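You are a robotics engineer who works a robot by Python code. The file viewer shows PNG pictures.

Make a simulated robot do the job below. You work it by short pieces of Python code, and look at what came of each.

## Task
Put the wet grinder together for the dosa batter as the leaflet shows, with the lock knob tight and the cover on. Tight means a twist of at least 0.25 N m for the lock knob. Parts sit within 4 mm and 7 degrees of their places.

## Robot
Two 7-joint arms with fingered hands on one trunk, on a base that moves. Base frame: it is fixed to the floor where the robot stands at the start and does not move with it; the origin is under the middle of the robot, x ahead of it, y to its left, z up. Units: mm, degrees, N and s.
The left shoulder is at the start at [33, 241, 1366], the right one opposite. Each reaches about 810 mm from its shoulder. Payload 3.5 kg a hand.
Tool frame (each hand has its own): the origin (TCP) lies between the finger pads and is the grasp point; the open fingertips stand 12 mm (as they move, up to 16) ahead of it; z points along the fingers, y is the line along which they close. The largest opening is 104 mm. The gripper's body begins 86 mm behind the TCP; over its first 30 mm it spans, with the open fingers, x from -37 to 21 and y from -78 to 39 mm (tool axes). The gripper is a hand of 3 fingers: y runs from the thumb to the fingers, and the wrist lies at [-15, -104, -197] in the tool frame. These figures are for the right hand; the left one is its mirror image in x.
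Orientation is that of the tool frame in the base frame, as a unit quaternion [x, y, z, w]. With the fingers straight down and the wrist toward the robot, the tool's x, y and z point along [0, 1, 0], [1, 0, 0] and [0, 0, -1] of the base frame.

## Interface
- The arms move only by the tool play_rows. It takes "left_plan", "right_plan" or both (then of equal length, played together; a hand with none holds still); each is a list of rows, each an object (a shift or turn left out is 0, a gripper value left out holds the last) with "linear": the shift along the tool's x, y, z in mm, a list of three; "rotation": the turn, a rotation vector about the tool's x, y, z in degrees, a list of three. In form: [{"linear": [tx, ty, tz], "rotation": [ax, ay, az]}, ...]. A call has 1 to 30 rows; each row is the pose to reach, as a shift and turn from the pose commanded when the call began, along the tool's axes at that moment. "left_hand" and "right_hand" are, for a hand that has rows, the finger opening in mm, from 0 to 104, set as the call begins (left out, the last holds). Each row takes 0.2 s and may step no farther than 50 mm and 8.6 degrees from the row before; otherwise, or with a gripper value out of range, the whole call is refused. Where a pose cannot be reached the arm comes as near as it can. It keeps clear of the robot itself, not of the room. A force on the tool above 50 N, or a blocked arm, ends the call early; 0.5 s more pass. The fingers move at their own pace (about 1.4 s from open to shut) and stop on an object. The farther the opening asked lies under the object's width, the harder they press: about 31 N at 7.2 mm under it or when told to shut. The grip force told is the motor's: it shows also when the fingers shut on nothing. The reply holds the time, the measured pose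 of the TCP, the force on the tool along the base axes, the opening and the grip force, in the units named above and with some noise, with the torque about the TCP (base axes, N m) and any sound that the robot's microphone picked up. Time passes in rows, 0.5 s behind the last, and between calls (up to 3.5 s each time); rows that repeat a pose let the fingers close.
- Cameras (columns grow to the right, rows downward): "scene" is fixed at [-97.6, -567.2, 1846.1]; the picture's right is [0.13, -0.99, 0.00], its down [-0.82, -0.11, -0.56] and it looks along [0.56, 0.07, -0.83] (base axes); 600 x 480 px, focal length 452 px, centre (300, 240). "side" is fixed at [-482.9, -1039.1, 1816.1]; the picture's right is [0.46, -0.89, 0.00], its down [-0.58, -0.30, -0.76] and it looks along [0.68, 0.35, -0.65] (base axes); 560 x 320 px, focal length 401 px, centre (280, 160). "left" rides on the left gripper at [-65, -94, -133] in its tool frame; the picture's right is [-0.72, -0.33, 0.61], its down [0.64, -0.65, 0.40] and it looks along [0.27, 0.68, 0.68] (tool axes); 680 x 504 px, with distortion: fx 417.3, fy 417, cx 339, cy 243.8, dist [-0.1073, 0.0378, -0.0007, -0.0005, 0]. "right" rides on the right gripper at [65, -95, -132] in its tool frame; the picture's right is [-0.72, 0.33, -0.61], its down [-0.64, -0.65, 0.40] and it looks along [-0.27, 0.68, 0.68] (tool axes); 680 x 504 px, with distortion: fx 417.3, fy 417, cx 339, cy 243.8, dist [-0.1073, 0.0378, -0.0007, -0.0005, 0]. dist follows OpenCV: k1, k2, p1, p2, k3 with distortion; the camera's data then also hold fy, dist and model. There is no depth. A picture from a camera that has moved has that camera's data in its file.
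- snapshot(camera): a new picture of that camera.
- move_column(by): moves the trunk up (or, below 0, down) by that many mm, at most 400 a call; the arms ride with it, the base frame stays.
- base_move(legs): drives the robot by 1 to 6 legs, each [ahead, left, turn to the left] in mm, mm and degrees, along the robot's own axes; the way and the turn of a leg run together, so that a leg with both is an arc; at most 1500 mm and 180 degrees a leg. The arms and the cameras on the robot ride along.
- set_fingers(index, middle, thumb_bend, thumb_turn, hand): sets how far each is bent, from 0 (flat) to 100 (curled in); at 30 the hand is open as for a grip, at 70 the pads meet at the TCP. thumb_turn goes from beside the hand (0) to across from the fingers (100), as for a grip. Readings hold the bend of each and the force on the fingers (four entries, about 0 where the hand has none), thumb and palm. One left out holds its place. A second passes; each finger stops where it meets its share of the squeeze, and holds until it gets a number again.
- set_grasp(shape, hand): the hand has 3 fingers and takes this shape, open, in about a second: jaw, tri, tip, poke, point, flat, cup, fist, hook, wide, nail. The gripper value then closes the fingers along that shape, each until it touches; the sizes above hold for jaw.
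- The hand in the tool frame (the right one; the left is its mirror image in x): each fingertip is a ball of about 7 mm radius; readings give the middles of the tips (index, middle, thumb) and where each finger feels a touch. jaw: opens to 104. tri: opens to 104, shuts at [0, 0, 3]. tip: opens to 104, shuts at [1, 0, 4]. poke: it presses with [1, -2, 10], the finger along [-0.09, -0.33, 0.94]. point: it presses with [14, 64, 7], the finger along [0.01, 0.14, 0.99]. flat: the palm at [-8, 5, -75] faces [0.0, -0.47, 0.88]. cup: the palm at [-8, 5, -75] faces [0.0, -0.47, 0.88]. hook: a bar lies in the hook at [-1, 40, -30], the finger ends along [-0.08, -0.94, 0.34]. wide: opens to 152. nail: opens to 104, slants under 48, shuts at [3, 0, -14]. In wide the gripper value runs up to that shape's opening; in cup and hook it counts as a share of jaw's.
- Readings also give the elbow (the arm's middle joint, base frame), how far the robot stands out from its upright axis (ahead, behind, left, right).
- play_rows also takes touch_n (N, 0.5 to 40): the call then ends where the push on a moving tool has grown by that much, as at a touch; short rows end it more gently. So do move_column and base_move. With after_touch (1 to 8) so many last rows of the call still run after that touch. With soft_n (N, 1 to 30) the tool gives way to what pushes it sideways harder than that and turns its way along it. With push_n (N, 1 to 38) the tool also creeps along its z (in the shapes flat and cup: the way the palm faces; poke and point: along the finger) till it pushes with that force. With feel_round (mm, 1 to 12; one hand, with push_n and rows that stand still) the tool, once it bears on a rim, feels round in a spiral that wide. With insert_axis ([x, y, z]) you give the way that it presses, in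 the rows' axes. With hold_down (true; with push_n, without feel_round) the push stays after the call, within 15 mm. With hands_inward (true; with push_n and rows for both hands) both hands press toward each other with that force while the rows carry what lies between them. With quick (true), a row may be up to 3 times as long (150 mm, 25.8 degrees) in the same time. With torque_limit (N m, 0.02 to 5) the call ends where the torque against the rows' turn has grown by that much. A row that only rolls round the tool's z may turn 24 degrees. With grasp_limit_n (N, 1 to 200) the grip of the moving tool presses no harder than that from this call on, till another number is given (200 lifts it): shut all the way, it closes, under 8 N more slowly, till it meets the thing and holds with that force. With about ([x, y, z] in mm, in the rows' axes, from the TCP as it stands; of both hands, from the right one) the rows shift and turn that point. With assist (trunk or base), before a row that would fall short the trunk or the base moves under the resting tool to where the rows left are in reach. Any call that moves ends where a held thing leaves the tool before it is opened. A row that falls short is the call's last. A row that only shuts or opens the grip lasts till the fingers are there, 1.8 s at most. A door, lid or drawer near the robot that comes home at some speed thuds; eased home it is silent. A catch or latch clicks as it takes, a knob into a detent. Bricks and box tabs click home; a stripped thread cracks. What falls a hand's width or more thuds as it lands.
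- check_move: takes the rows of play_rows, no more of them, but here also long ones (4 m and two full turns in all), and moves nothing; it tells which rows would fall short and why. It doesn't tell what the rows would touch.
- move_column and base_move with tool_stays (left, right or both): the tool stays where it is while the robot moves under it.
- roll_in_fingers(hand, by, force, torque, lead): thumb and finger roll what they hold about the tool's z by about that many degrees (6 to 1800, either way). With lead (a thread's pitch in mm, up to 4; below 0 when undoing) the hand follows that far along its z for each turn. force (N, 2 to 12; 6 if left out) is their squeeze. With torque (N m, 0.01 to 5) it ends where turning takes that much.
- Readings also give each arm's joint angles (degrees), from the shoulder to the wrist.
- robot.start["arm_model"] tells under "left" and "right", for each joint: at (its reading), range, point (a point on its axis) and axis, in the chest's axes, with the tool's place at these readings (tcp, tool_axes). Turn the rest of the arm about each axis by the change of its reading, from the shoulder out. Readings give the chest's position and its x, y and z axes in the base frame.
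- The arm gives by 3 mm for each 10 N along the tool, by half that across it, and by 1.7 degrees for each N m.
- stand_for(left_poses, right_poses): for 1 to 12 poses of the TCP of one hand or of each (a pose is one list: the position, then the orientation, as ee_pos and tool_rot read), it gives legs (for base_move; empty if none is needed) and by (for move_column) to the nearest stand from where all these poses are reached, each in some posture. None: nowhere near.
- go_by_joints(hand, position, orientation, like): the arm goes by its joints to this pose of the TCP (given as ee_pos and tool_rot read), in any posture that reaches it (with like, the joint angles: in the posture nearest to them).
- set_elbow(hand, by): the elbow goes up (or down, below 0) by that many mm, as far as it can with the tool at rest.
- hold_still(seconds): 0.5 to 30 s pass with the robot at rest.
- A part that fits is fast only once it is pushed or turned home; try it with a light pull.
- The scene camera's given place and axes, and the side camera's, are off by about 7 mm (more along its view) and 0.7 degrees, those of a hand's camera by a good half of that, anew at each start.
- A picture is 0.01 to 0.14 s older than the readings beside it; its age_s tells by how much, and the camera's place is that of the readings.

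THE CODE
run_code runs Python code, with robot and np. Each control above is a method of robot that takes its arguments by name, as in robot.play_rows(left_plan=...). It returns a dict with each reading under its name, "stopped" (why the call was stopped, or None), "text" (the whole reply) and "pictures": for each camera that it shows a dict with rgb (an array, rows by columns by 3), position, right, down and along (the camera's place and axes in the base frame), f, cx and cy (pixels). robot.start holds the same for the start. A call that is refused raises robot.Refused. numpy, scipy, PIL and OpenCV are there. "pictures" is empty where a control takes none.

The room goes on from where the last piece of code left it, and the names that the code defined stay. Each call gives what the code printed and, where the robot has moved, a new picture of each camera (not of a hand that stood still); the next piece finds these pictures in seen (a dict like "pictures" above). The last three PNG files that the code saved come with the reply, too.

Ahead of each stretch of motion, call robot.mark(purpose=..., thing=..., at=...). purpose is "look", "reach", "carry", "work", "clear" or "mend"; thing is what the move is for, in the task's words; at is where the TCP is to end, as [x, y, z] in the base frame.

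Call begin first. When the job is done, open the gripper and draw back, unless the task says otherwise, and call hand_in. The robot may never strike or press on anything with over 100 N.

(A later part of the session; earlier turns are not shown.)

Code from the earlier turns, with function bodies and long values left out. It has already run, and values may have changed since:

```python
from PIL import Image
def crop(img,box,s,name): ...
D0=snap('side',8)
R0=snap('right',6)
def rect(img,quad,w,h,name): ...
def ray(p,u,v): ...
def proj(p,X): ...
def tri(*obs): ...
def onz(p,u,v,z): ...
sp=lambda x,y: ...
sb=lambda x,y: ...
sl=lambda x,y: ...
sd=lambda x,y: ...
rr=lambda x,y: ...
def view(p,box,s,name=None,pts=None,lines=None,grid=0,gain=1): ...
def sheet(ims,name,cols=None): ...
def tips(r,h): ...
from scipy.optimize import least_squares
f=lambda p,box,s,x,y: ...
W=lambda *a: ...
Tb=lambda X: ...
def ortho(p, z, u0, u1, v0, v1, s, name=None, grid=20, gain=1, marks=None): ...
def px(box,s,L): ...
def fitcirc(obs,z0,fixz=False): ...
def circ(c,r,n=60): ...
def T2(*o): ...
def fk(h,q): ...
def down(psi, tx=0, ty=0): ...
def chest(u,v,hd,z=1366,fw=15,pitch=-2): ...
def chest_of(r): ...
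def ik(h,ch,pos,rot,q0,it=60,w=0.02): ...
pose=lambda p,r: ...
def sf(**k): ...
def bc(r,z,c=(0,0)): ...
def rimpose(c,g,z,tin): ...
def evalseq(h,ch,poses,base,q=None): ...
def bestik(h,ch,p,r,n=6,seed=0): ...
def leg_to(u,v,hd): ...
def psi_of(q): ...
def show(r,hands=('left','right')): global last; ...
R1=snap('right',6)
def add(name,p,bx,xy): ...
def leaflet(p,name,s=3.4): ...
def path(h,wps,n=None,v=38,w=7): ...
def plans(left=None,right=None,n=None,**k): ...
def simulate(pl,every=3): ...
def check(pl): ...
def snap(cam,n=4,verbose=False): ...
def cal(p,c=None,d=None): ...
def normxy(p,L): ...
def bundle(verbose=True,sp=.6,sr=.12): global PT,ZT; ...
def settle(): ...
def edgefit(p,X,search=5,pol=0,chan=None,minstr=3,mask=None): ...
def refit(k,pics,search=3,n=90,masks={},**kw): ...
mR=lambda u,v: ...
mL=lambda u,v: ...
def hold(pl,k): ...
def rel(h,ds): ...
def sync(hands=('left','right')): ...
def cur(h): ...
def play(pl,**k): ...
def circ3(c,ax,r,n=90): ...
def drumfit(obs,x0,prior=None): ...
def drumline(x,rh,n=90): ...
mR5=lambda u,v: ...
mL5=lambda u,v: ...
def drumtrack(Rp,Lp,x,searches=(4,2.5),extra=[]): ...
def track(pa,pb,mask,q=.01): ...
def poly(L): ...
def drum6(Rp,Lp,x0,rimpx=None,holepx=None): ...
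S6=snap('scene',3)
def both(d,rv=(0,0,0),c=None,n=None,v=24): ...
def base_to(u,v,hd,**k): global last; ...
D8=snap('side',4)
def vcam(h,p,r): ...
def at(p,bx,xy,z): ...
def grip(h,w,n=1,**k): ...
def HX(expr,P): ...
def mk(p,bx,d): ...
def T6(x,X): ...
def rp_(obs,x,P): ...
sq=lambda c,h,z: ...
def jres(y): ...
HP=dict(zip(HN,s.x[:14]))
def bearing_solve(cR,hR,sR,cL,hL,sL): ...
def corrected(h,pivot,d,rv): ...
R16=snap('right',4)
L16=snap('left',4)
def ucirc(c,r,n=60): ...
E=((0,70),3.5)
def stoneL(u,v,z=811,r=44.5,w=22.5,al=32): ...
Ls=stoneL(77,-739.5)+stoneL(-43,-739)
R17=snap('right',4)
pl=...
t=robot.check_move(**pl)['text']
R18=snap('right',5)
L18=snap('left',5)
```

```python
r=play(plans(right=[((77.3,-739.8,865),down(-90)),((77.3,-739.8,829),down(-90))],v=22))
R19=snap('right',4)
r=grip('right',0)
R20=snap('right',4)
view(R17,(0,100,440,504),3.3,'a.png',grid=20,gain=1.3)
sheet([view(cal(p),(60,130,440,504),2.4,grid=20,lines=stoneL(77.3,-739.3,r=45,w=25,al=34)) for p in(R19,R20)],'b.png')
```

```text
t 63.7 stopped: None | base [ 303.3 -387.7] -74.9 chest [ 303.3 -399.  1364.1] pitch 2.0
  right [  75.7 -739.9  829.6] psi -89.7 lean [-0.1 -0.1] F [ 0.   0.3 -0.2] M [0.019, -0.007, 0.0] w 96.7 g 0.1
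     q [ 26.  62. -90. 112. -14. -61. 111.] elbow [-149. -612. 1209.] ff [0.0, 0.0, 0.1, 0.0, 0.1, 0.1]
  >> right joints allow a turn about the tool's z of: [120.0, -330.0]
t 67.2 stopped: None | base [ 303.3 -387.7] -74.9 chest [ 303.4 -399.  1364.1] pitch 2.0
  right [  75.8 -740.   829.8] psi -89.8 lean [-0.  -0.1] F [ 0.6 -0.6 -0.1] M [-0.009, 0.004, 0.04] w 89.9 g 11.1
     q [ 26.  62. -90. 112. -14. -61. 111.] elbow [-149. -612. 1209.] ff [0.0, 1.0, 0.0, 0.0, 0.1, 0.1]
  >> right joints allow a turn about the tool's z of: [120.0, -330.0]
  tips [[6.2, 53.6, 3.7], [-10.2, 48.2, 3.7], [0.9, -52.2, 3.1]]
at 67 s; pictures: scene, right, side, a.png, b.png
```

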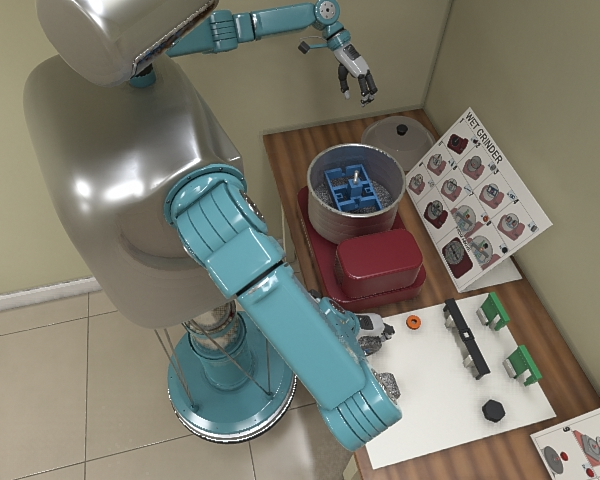

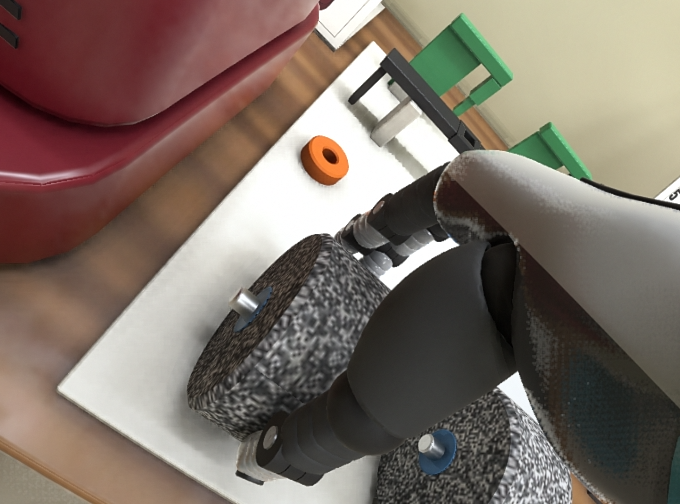

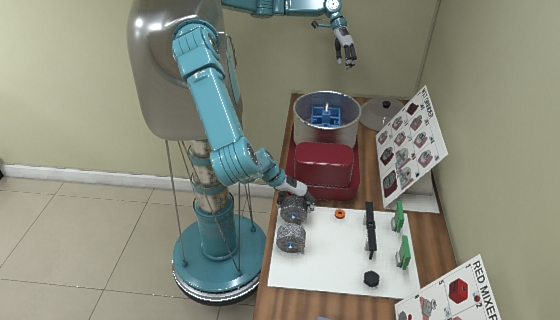

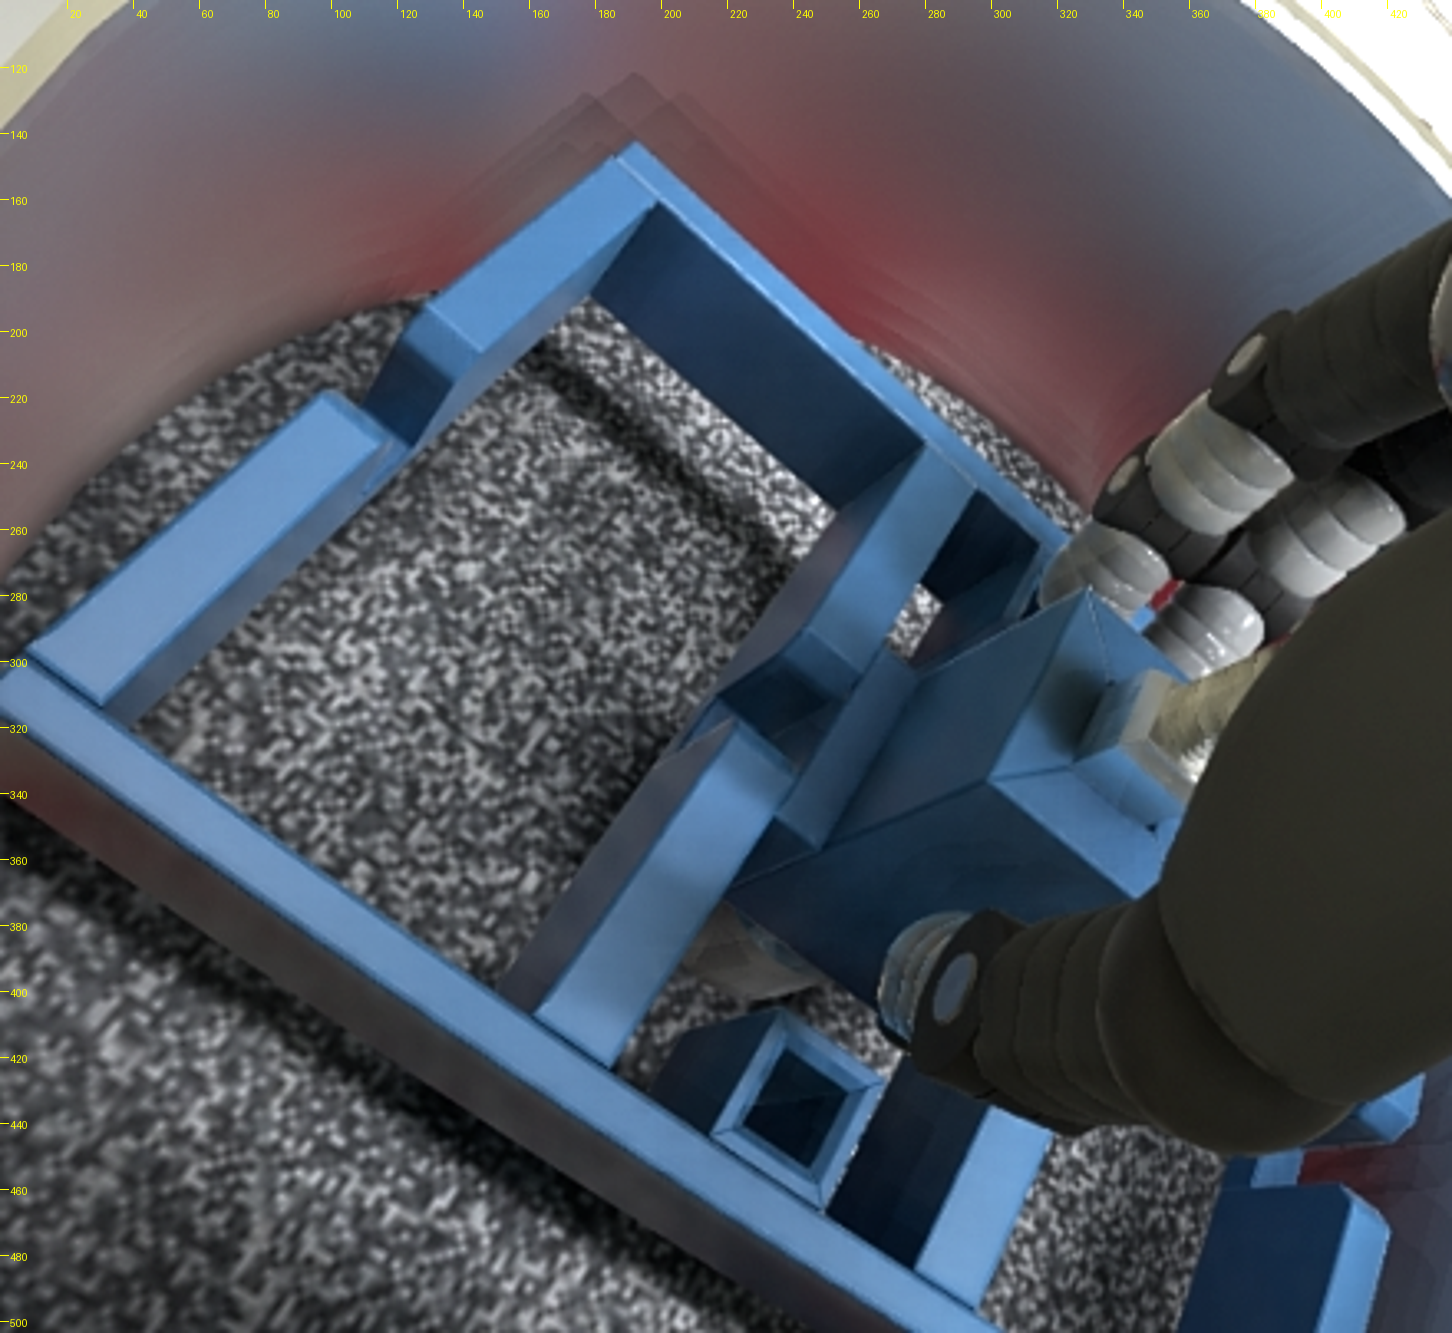

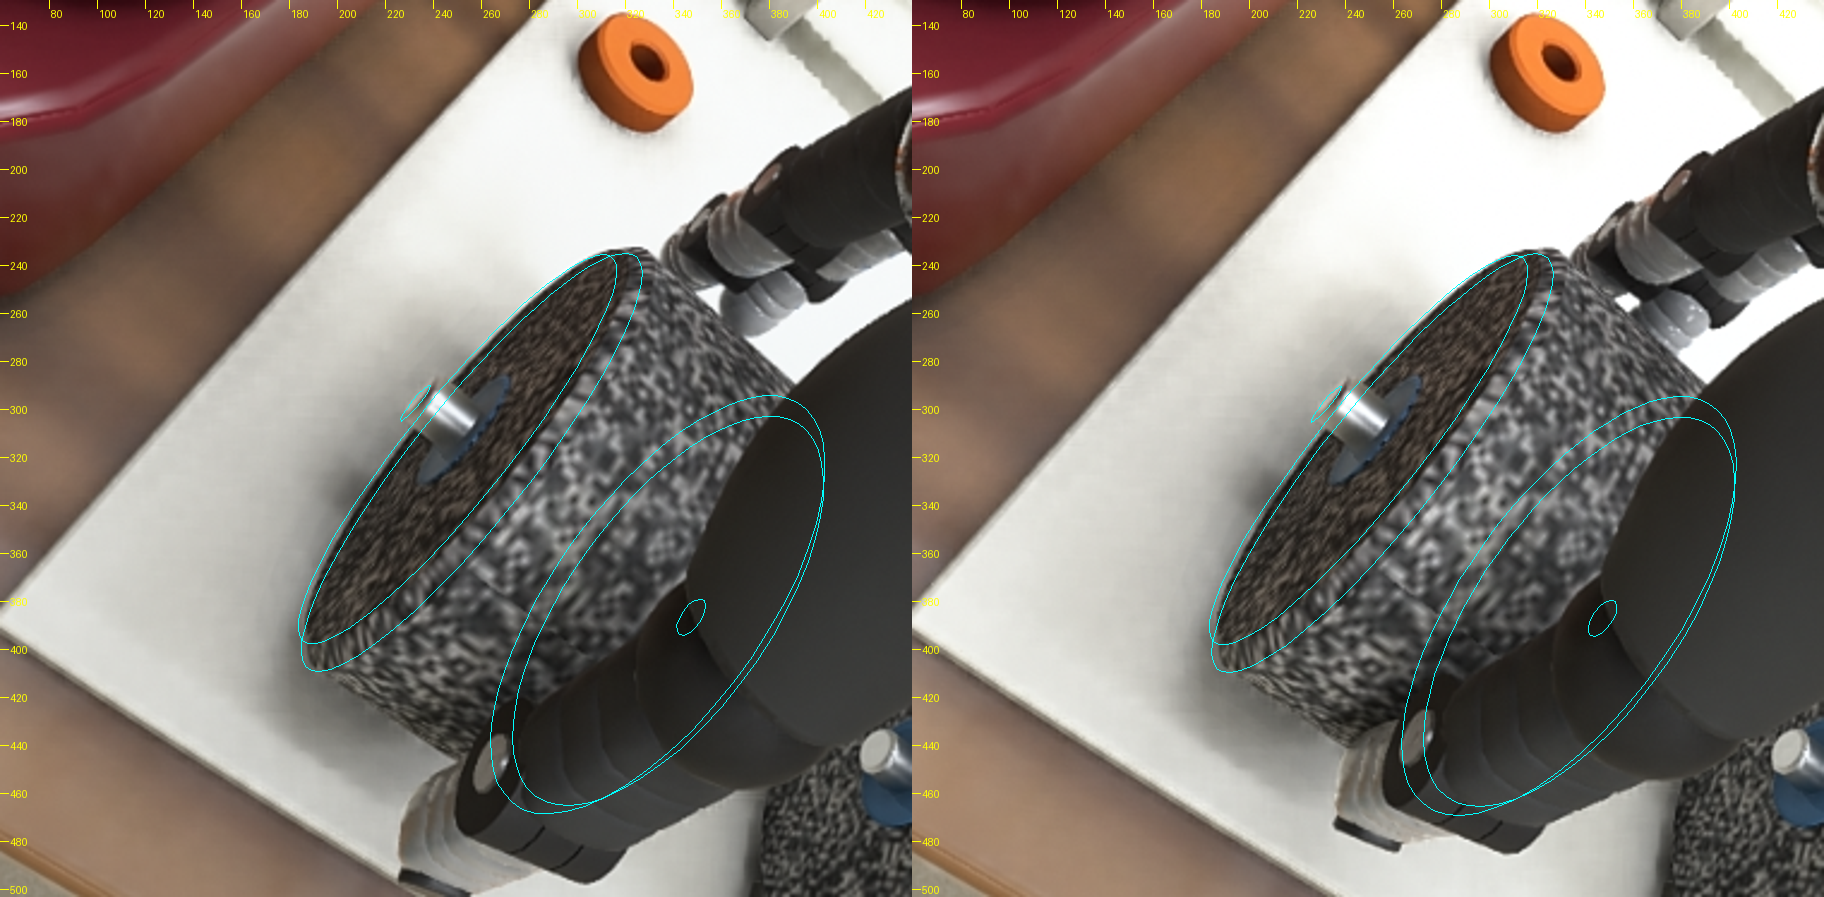

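```python
print(r['text'])
r=robot.hold_still(seconds=0.5); show(r,['right']); print(r['right_fingertips'],r['right_bend'])
```

```text
clock: 67.2
left_ee_pos: [932.2, -587.5, 1059.7]
left_tool_rot: [0.946, -0.311, -0.025, 0.085]
left_wrist_force: [-0.2, 1.3, -0.6]
left_mean force: [-0.12, 0.14, 0.13]
left_wrist_torque: [0.01, -0.01, -0.01]
left_gripper_width: 41.3
left_grasp_force: 0.0
left_shape: jaw
left_bend: [54.0, 54.0, 55.0, 100.0]
left_finger forces: [0.1, 0.0, 0.0, 0.0, 0.1, 0.1]
left_fingertips: [[-6.6, 28.4, 3.8], [11.3, 27.8, 3.8], [0.2, -29.1, 3.4]]
left_joint angles: [62.4, 32.4, -52.5, 54.1, 100.9, -68.8, -68.0]
left_elbow: [891.9, -238.8, 1247.6]
right_ee_pos: [342.9, -660.1, 829.8]
right_tool_rot: [0.982, 0.189, 0.0, 0.001]
right_wrist_force: [0.8, -0.3, -0.1]
right_mean force: [-0.04, 0.18, 0.01]
right_wrist_torque: [-0.01, 0.0, 0.04]
right_gripper_width: 89.9
right_grasp_force: 11.1
right_shape: jaw
right_bend: [33.0, 38.0, 36.0, 98.0]
right_finger forces: [0.0, 1.0, 0.0, 0.0, 0.1, 0.1]
right_fingertips: [[6.2, 53.6, 3.7], [-10.2, 48.2, 3.7], [0.9, -52.2, 3.1]]
right_touch: [-, [-10.5, 42.0, 5.7], -]
right_joint angles: [25.5, 61.5, -90.2, 112.2, -14.4, -60.7, 111.1]
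right_elbow: [86.6, -624.4, 1208.9]
right joints allow a turn about the tool's z of: [120.0, -330.0]
trunk travel left (down, up): [-460.0, 294.0]
robot x, y, heading: [424.7, -248.8, -53.3]
stands out: [613.0, 240.0, 456.0, 557.0]
chest position: [429.0, -259.3, 1364.1]
chest axes: [[0.5967, -0.8017, -0.0356], [0.8022, 0.5971, 0.0], [0.0213, -0.0286, 0.9994]]
t 67.7 stopped: None | base [ 303.3 -387.7] -74.9 chest [ 303.5 -398.9 1364.2] pitch 2.0
  right [  77.2 -740.3  830.1] psi -89.8 lean [-0.  -0.1] F [ 0.6 -0.7  1.1] M [-0.004, -0.009, -0.04] w 89.5 g 30.9
     q [ 26.  62. -90. 112. -14. -61. 111.] elbow [-149. -612. 1209.] ff [20.0, 7.9, 0.0, 0.0, 28.1, 0.1]
[[5.9, 46.8, 6.1], [-11.2, 45.6, 3.5], [-0.3, -49.0, 4.3]] [36.0, 40.0, 35.0, 98.0]
at 68 s; pictures: scene, side
```

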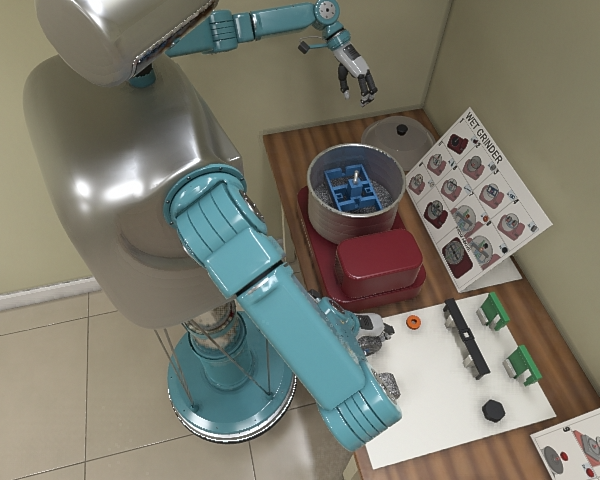

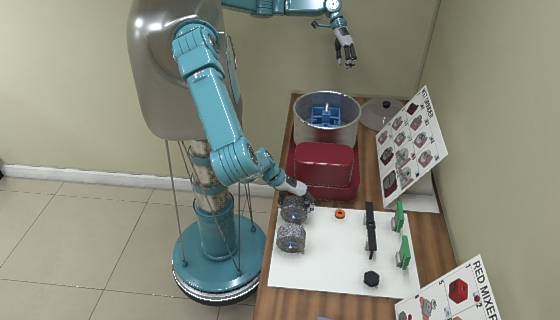

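```python
R20=snap('right',4)
def pnp(obs,x0,P=None):
    s=least_squares(lambda x:rp_(obs,x,P or HP),np.array(x0,float),loss='soft_l1',f_scale=.5); print(s.x.round(2).tolist(),np.median(abs(s.fun)).round(2)); return s.x
h17=mk(R17,((0,100),3.3),{'a,-b,hf':(635,141),'d,-c,hf':(658,202),'e,-c,hf':(925,442),'f,-c,hf':(976,490),'d,c,hf':(102,706),'e,c,hf':(536,1016),'f,c,hf':(611,1068),'-f,c,hf':(915,1269),'-e,c,hf':(977,1311),'h,-h,hh':(1087,588),'h,h,hh':(989,779),'s,sv-s,hf':(783,1008),'-s,sv-s,hf':(884,1081),'-s,sv+s,hf':(822,1209),'s,sv+s,hf':(712,1134),'d,-c,0':(591,296),'e,-c,0':(835,514)})
h18=mk(L18,((380,0),4.5),{'-a,b,hf':(1091,166),'-a,-b,hf':(538,427),'-d,-c,hf':(564,436),'-d,c,hf':(1068,209),'-h,h,hh':(845,368),'-h,-h,hh':(665,449),'h,-h,hh':(679,561),'h,h,hh':(869,484),'-s,sv-s,hf':(1039,517),'s,sv-s,hf':(1063,586),'-s,-sv+s,hf':(661,659),'e,-c,hf':(583,854),'e,c,hf':(1207,653),'f,-c,hf':(581,812),'f,c,hf':(1192,603),'e,-n,hn':(880,850),'e,n,hn':(942,828),'e,-c,0':(643,944),'-f,-c,hf':(576,641),'-f,c,hf':(1137,426)})
xh=pnp(h17,[443,-830,893,0,0,0]); xhL=pnp(h18,[443,-830,893,0,0,0])
BAY=(HP['d']+HP['e'])/2
pl=plans(right=[((77.3,-739.8,880),None),((130,-750,1000),None),((290,-775,1072),None),((450,-815,1083),None),((443.4+BAY,-830,1050),None),((443.4+BAY,-830,1002),None)],v=38)
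simulate(pl); t=robot.check_move(**pl)['text']; print(t)
assert 'every row' in t
robot.mark(purpose='carry',thing='first roller stone',at=[float(a) for a in W(443.4+BAY,-830,934)])
r=play(pl)
R21=snap('right',5); L21=snap('left',5)
view(R21,(0,130,440,504),3.3,'a.png',grid=20,gain=1.3)
view(L21,(420,0,680,260),5,'b.png',grid=20,gain=1.6)
```

```text
[442.4, -830.02, 893.79, 0.07, -0.08, 0.03] 0.18
[443.26, -829.41, 896.18, -0.35, 0.31, 0.1] 0.22
right 19 rows
   2 [  80. -740.  904.] 0 16 [ 23.  70. -80. 128.  -7. -67. 103.] elb [-174. -601. 1243.]
   5 [ 133. -751. 1003.] 0 0 [ 30.  66. -71. 144.   9. -87.  92.] elb [-159. -625. 1238.]
   6 [ 159. -755. 1024.] 5 0 [ 34.  60. -69. 144.  13. -95.  90.] elb [-135. -644. 1221.]
   8 [ 231. -765. 1058.] 0 4 [  45.   42.  -70.  140.   19. -110.   90.] elb [ -56. -695. 1195.]
   11 [ 341. -786. 1077.] 0 3 [  63.   22.  -80.  122.   29. -112.   99.] elb [  59. -751. 1227.]
   14 [ 450. -815. 1083.] 0 14 [  76.    4.  -89.   95.   38. -101.  102.] elb [ 160. -760. 1280.]
   17 [ 503. -830. 1013.] 0 16 [ 71.  -7. -94.  72.  34. -88. 100.] elb [ 212. -729. 1257.]
   18 [ 503. -830. 1002.] 0 15 [ 70.  -8. -94.  71.  32. -87.  99.] elb [ 213. -725. 1248.]
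right hand would fall short: row 7 (row 7: joint 4 at its end (1 is at the shoulder); short by 12.0 mm and 0.0 degrees; another posture of the arm reaches the last pose; with assist the robot looks for a place from which the rows are in reach)
right fingertips at the last pose, as now bent (base frame): [[797.0, -628.0, 996.0], [780.0, -633.0, 998.0], [756.0, -541.0, 998.0]]
Traceback (most recent call last):
  File "code61", line 11, in <module>
    assert 'every row' in t
           ^^^^^^^^^^^^^^^^
AssertionError
at 68 s; pictures: scene, side
```

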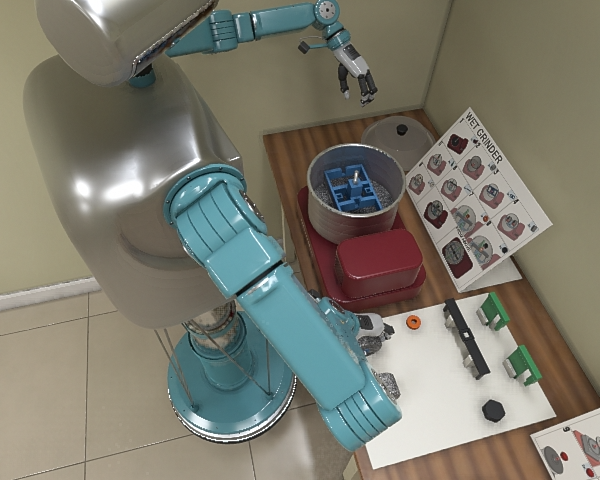

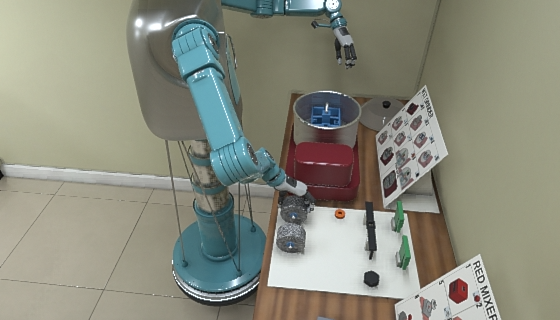

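```python
pl=plans(right=[((77.3,-742,875),None),((120,-795,1000),None),((280,-820,1072),None),((450,-830,1083),None),((443+BAY,-830,1050),None),((443+BAY,-830,1002),None)],v=38)
t=robot.check_move(**pl)['text']; print(t)
assert 'every row' in t
robot.mark(purpose='carry',thing='first roller stone',at=[float(a) for a in W(443+BAY,-830,934)])
r=play(pl)
R21=snap('right',5); L21=snap('left',5)
view(R21,(0,130,440,504),3.3,'a.png',grid=20,gain=1.3)
view(L21,(420,0,680,260),5,'b.png',grid=20,gain=1.6)
```

```text
every row is in reach
right fingertips at the last pose, as now bent (base frame): [[796.0, -628.0, 996.0], [780.0, -633.0, 998.0], [755.0, -541.0, 998.0]]
t 69.2 stopped: stopped in row 5 (right hand): the held thing left the tool; the commanded pose is now the measured one | base [ 303.2 -387.6] -74.9 chest [ 302.2 -399.3 1365.8] pitch 2.0
  right [  81.4 -753.1  916.8] psi -89.8 lean [-0.  -0.1] F [0.8 1.1 0.2] M [-0.045, 0.05, 0.0] w 13.6 g 0.0
     q [ 31.  71. -86. 129.  -4. -68. 103.] elbow [-174. -615. 1255.] ff [0.0, 0.0, 0.0, 0.1, 0.0, 0.1]
  >> right joints allow a turn about the tool's z of: [90.0, -50.0]
  >> stopped in row 5 (right hand): the held thing left the tool; the commanded pose is now the measured one
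cmd right [  82.  -752.9  917.4] -89.81 [0.0, -0.17]
at 75 s; pictures: scene, right, side, a.png, b.png
```

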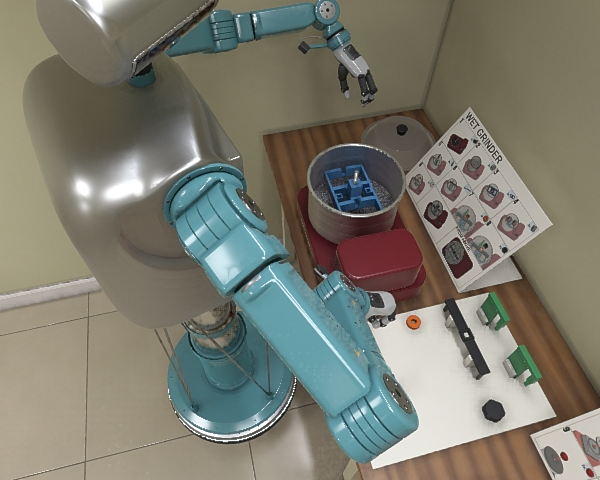

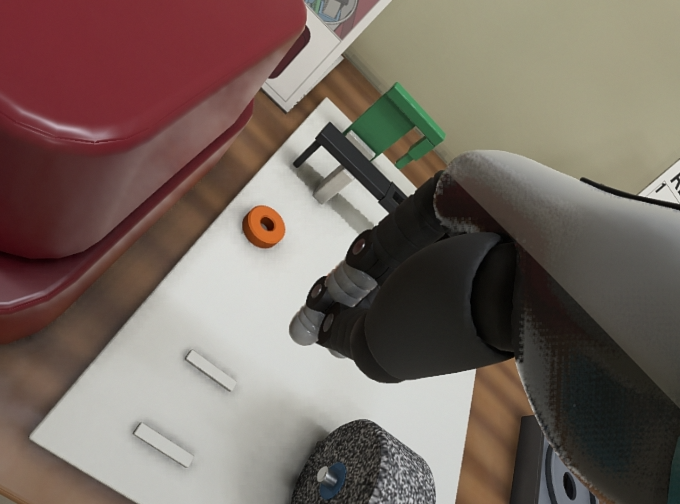

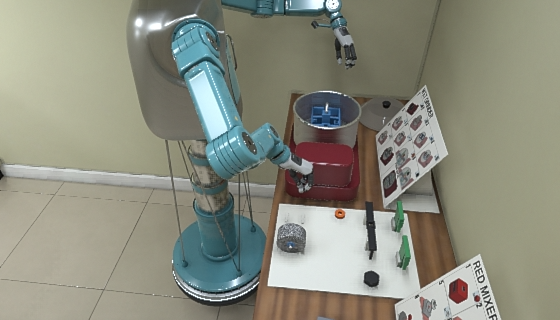

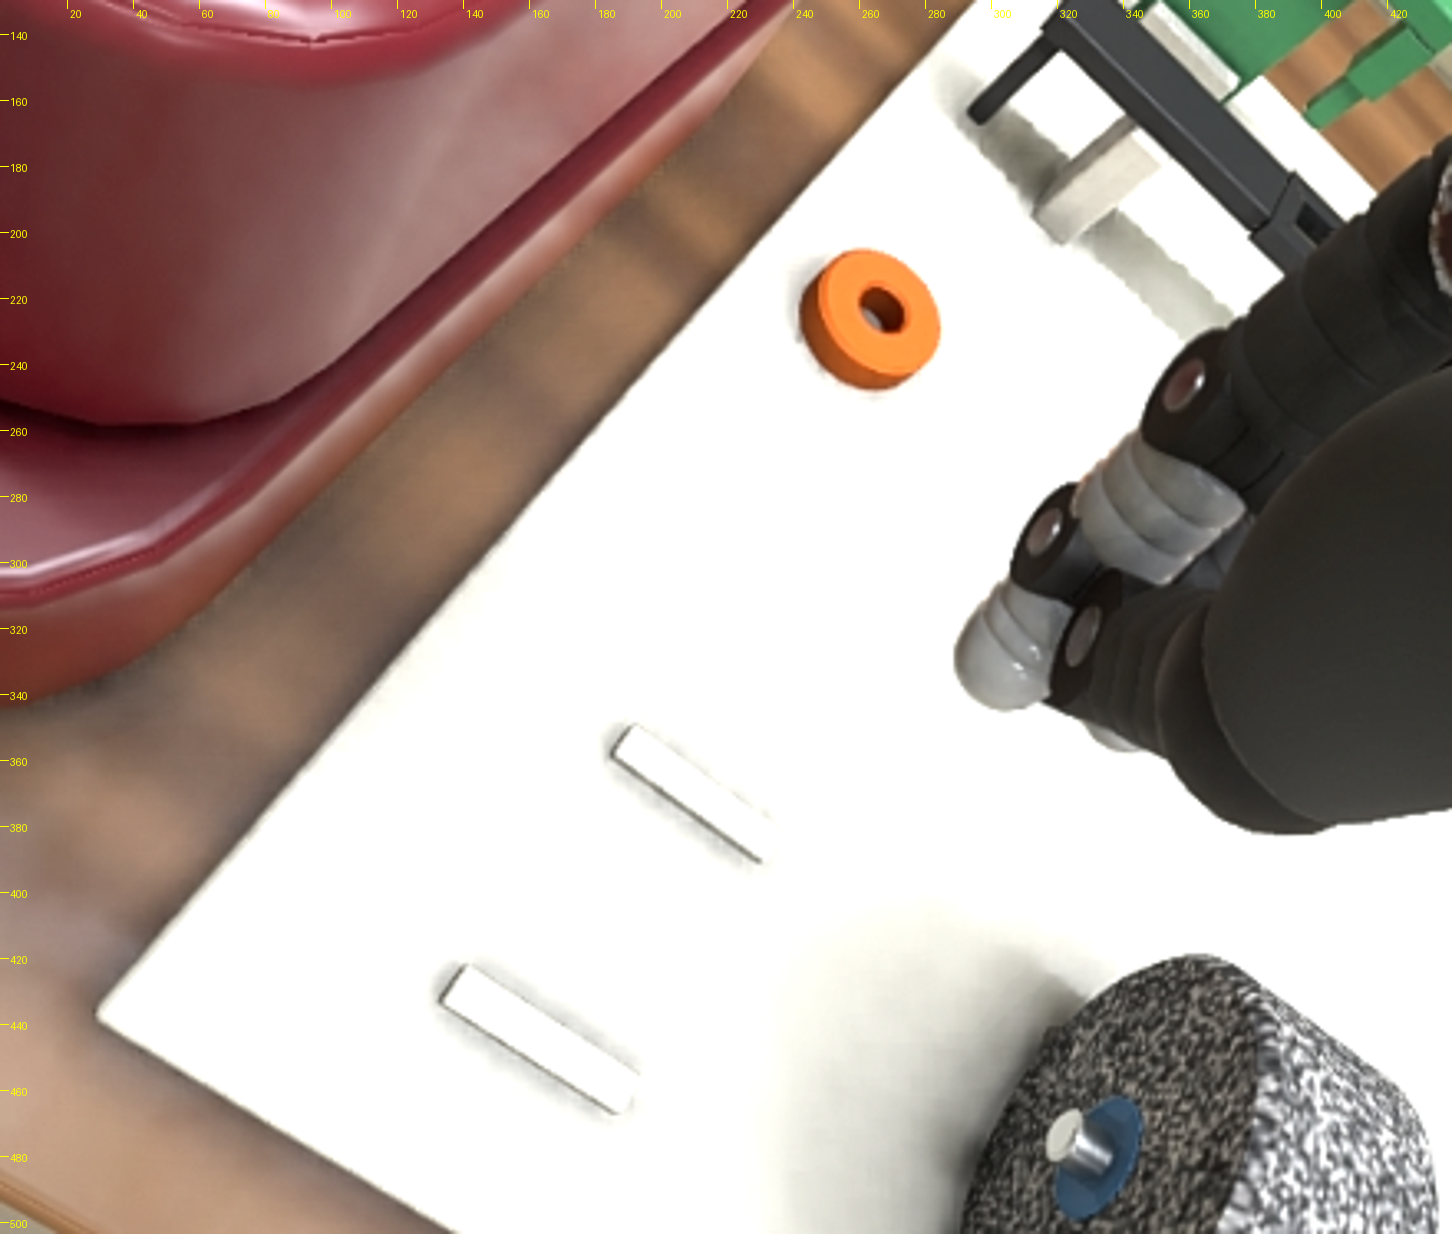

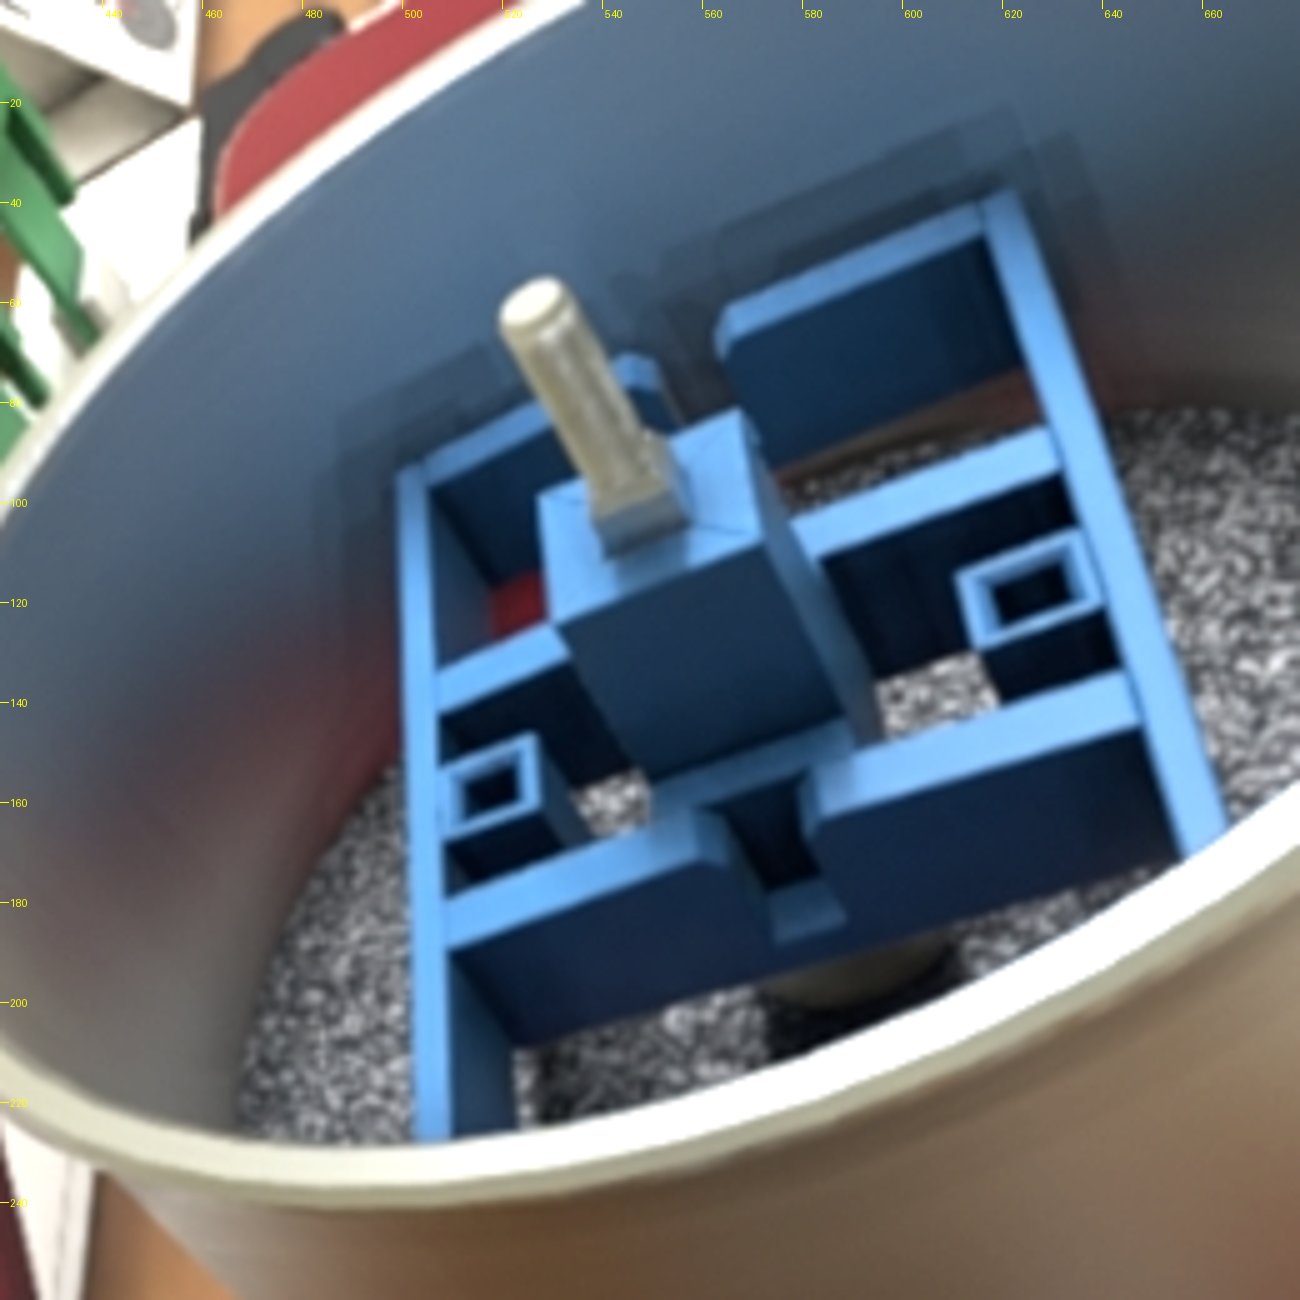

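```python
print(r['text'])
S22=snap('scene',4); D22=snap('side',4)
view(S22,(0,0,600,480),2.5,'a.png',grid=50,gain=1.2); view(D22,(0,0,560,320),3,'b.png',grid=50,gain=1.2)
```

```text
clock: 69.2
left_ee_pos: [930.1, -588.1, 1060.9]
left_tool_rot: [0.946, -0.311, -0.025, 0.085]
left_wrist_force: [0.3, 0.6, -0.3]
left_wrist_torque: [0.01, 0.04, 0.01]
left_gripper_width: 41.3
left_grasp_force: 0.0
left_shape: jaw
left_bend: [54.0, 54.0, 55.0, 100.0]
left_finger forces: [0.0, 0.0, 0.0, 0.2, 0.0, 0.0]
left_fingertips: [[-6.6, 28.4, 3.8], [11.3, 27.8, 3.8], [0.2, -29.1, 3.4]]
left_joint angles: [62.3, 32.3, -52.5, 53.9, 100.9, -68.8, -68.2]
left_elbow: [891.9, -238.8, 1247.6]
right_ee_pos: [352.9, -670.3, 916.8]
right_tool_rot: [0.982, 0.189, 0.0, 0.001]
right_wrist_force: [0.3, 1.3, 0.2]
right_wrist_torque: [-0.06, 0.03, 0.0]
right_gripper_width: 13.6
right_grasp_force: 0.0
right_shape: jaw
right_bend: [68.0, 59.0, 66.0, 100.0]
right_finger forces: [0.0, 0.0, 0.0, 0.1, 0.0, 0.1]
right_fingertips: [[5.6, 9.7, 4.7], [-11.7, 21.4, 4.4], [0.0, -11.5, 3.0]]
right_joint angles: [31.4, 70.6, -86.5, 129.2, -3.8, -67.5, 102.7]
right_elbow: [64.8, -635.8, 1254.7]
right joints allow a turn about the tool's z of: [90.0, -50.0]
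trunk travel left (down, up): [-460.0, 294.0]
robot x, y, heading: [424.6, -248.8, -53.3]
stands out: [612.0, 240.0, 455.0, 580.0]
chest position: [428.0, -260.0, 1365.8]
chest axes: [[0.5967, -0.8017, -0.0347], [0.8022, 0.597, 0.0005], [0.0203, -0.0281, 0.9994]]
stopped in row 5 (right hand): the held thing left the tool; the commanded pose is now the measured one
at 75 s; pictures: a.png, b.png
```

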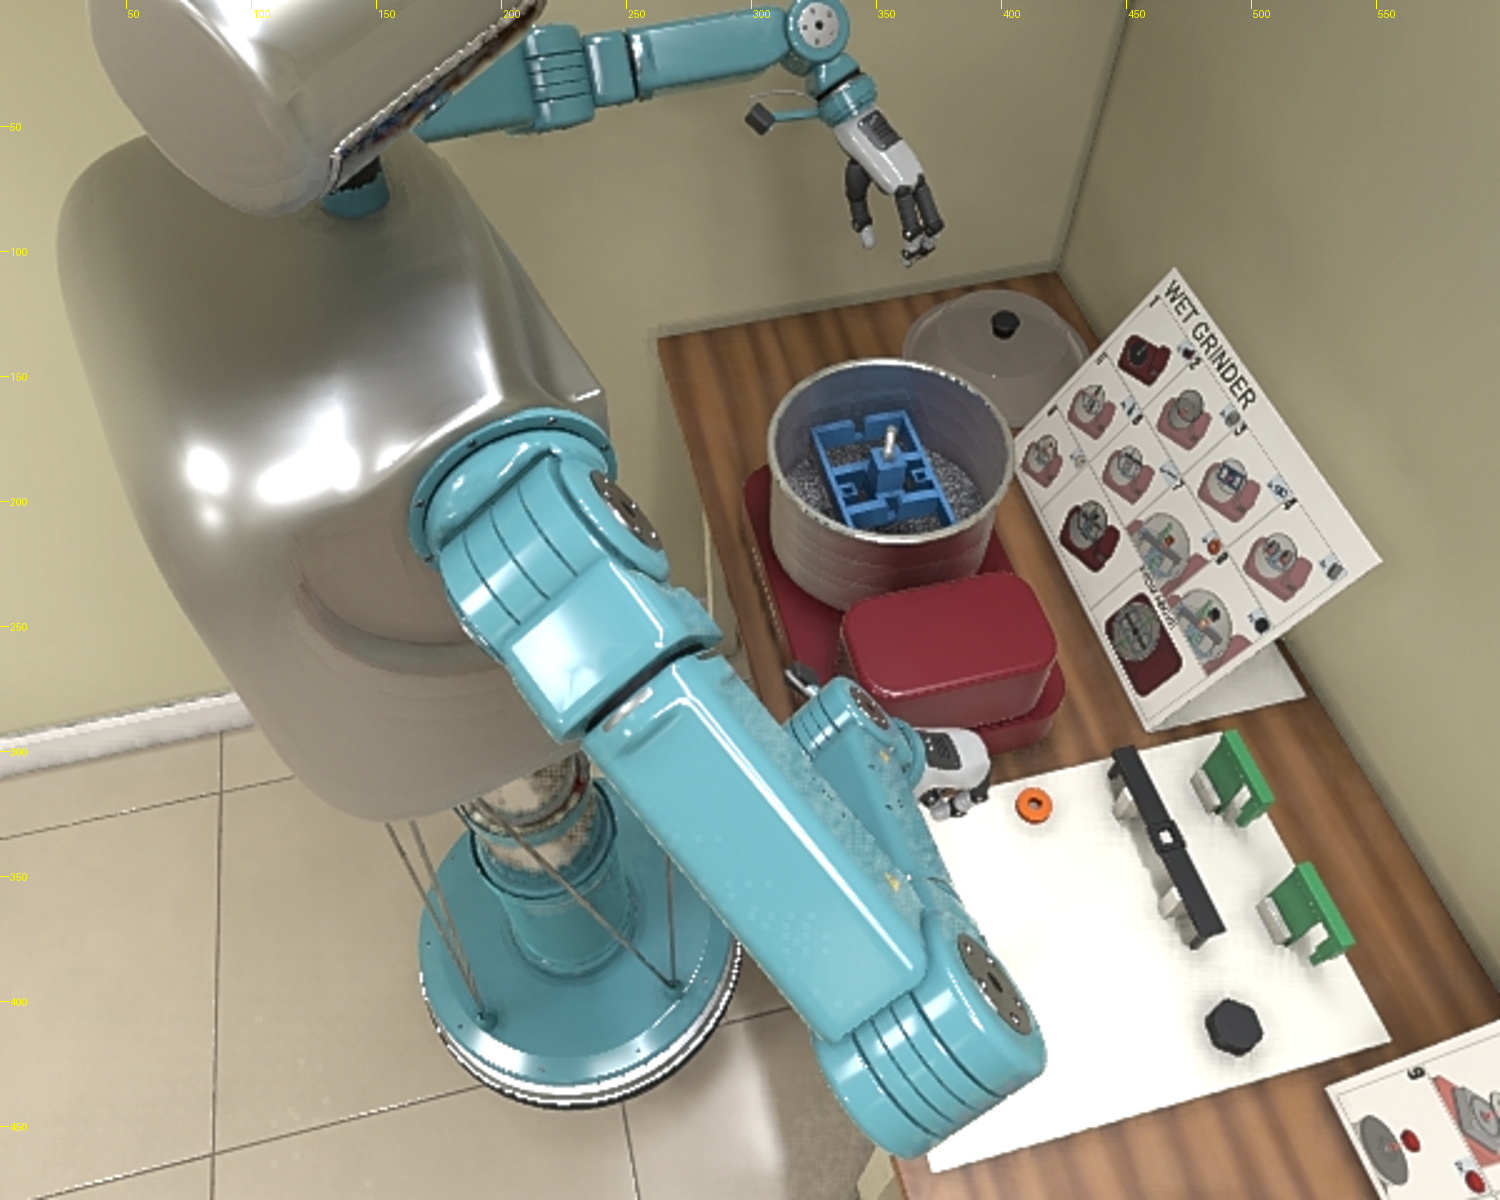

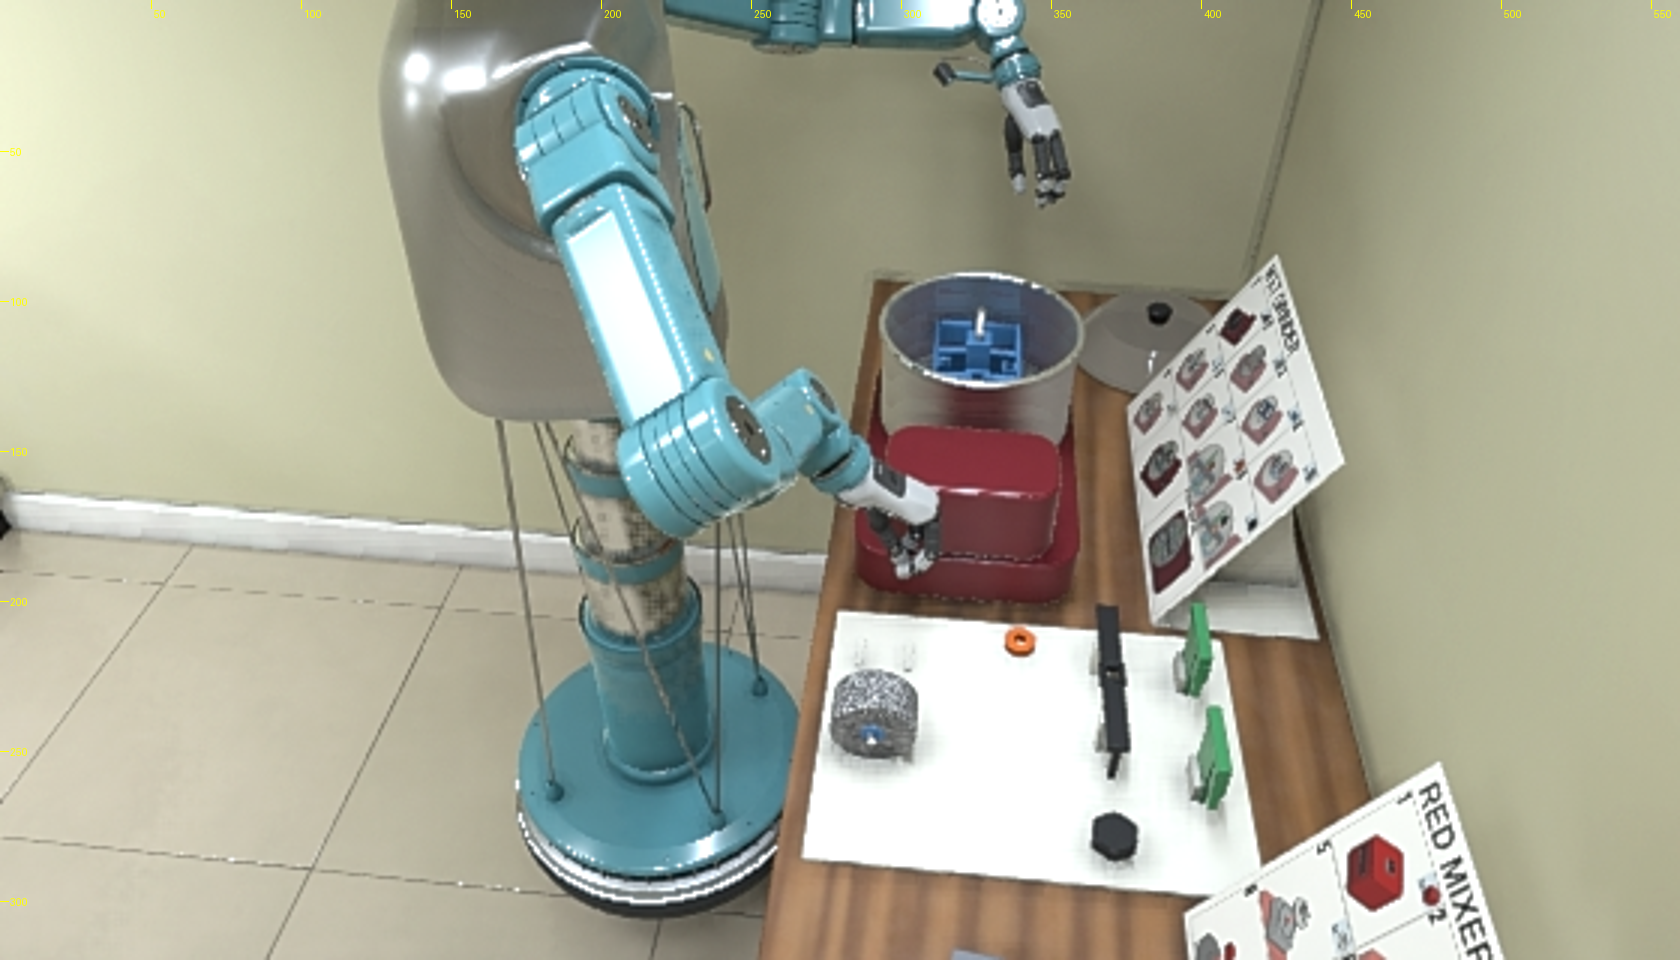

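```python
def diffim(a,b):
    A=a['rgb'].astype(float);B=b['rgb'].astype(float); B*=np.median(A,(0,1))/np.median(B,(0,1)); return Image.fromarray(np.clip(np.abs(A-B)*4,0,255).astype(np.uint8))
r=robot.hold_still(seconds=0.5); show(r,['right'])
S23=snap('scene',4); D23=snap('side',4)
sheet([diffim(D8,D23).resize((1120,640)),diffim(S6,S23).resize((1200,960))],'a.png',1)
sheet([view(D0,(0,130,80,320),5),view(D23,(0,130,80,320),5)],'b.png')
for uv in [(0,175),(0,319),(100,319),(250,319)]: print(uv,Tb(onz(cal(D23),*uv,0)))
for uv in [(0,310),(0,479),(200,479),(350,479)]: print(uv,Tb(onz(cal(S23),*uv,0)))
```

```text
t 76.0 stopped: None | base [ 303.3 -387.7] -74.9 chest [ 303.2 -398.5 1365. ] pitch 2.0
  right [  81.7 -752.8  916.9] psi -89.8 lean [-0.1  0. ] F [ 0.1 -0.1 -0.4] M [-0.019, 0.007, 0.0] w 0.0 g 30.8
     q [ 31.  70. -86. 129.  -4. -68. 103.] elbow [-174. -615. 1255.] ff [0.1, 0.0, 0.0, 0.0, 0.1, 0.1]
(0, 175) [ 920.4 1255.1    0. ]
(0, 319) [-21.7 626.4   0. ]
(100, 319) [ 26.8 156.2   0. ]
(250, 319) [  99.8 -550.5    0. ]
(0, 310) [913.2 589.6   0. ]
(0, 479) [194.3 509.5   0. ]
(200, 479) [  13.5 -195.9    0. ]
(350, 479) [-122.2 -725.     0. ]
at 76 s; pictures: scene, side, a.png, b.png
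```

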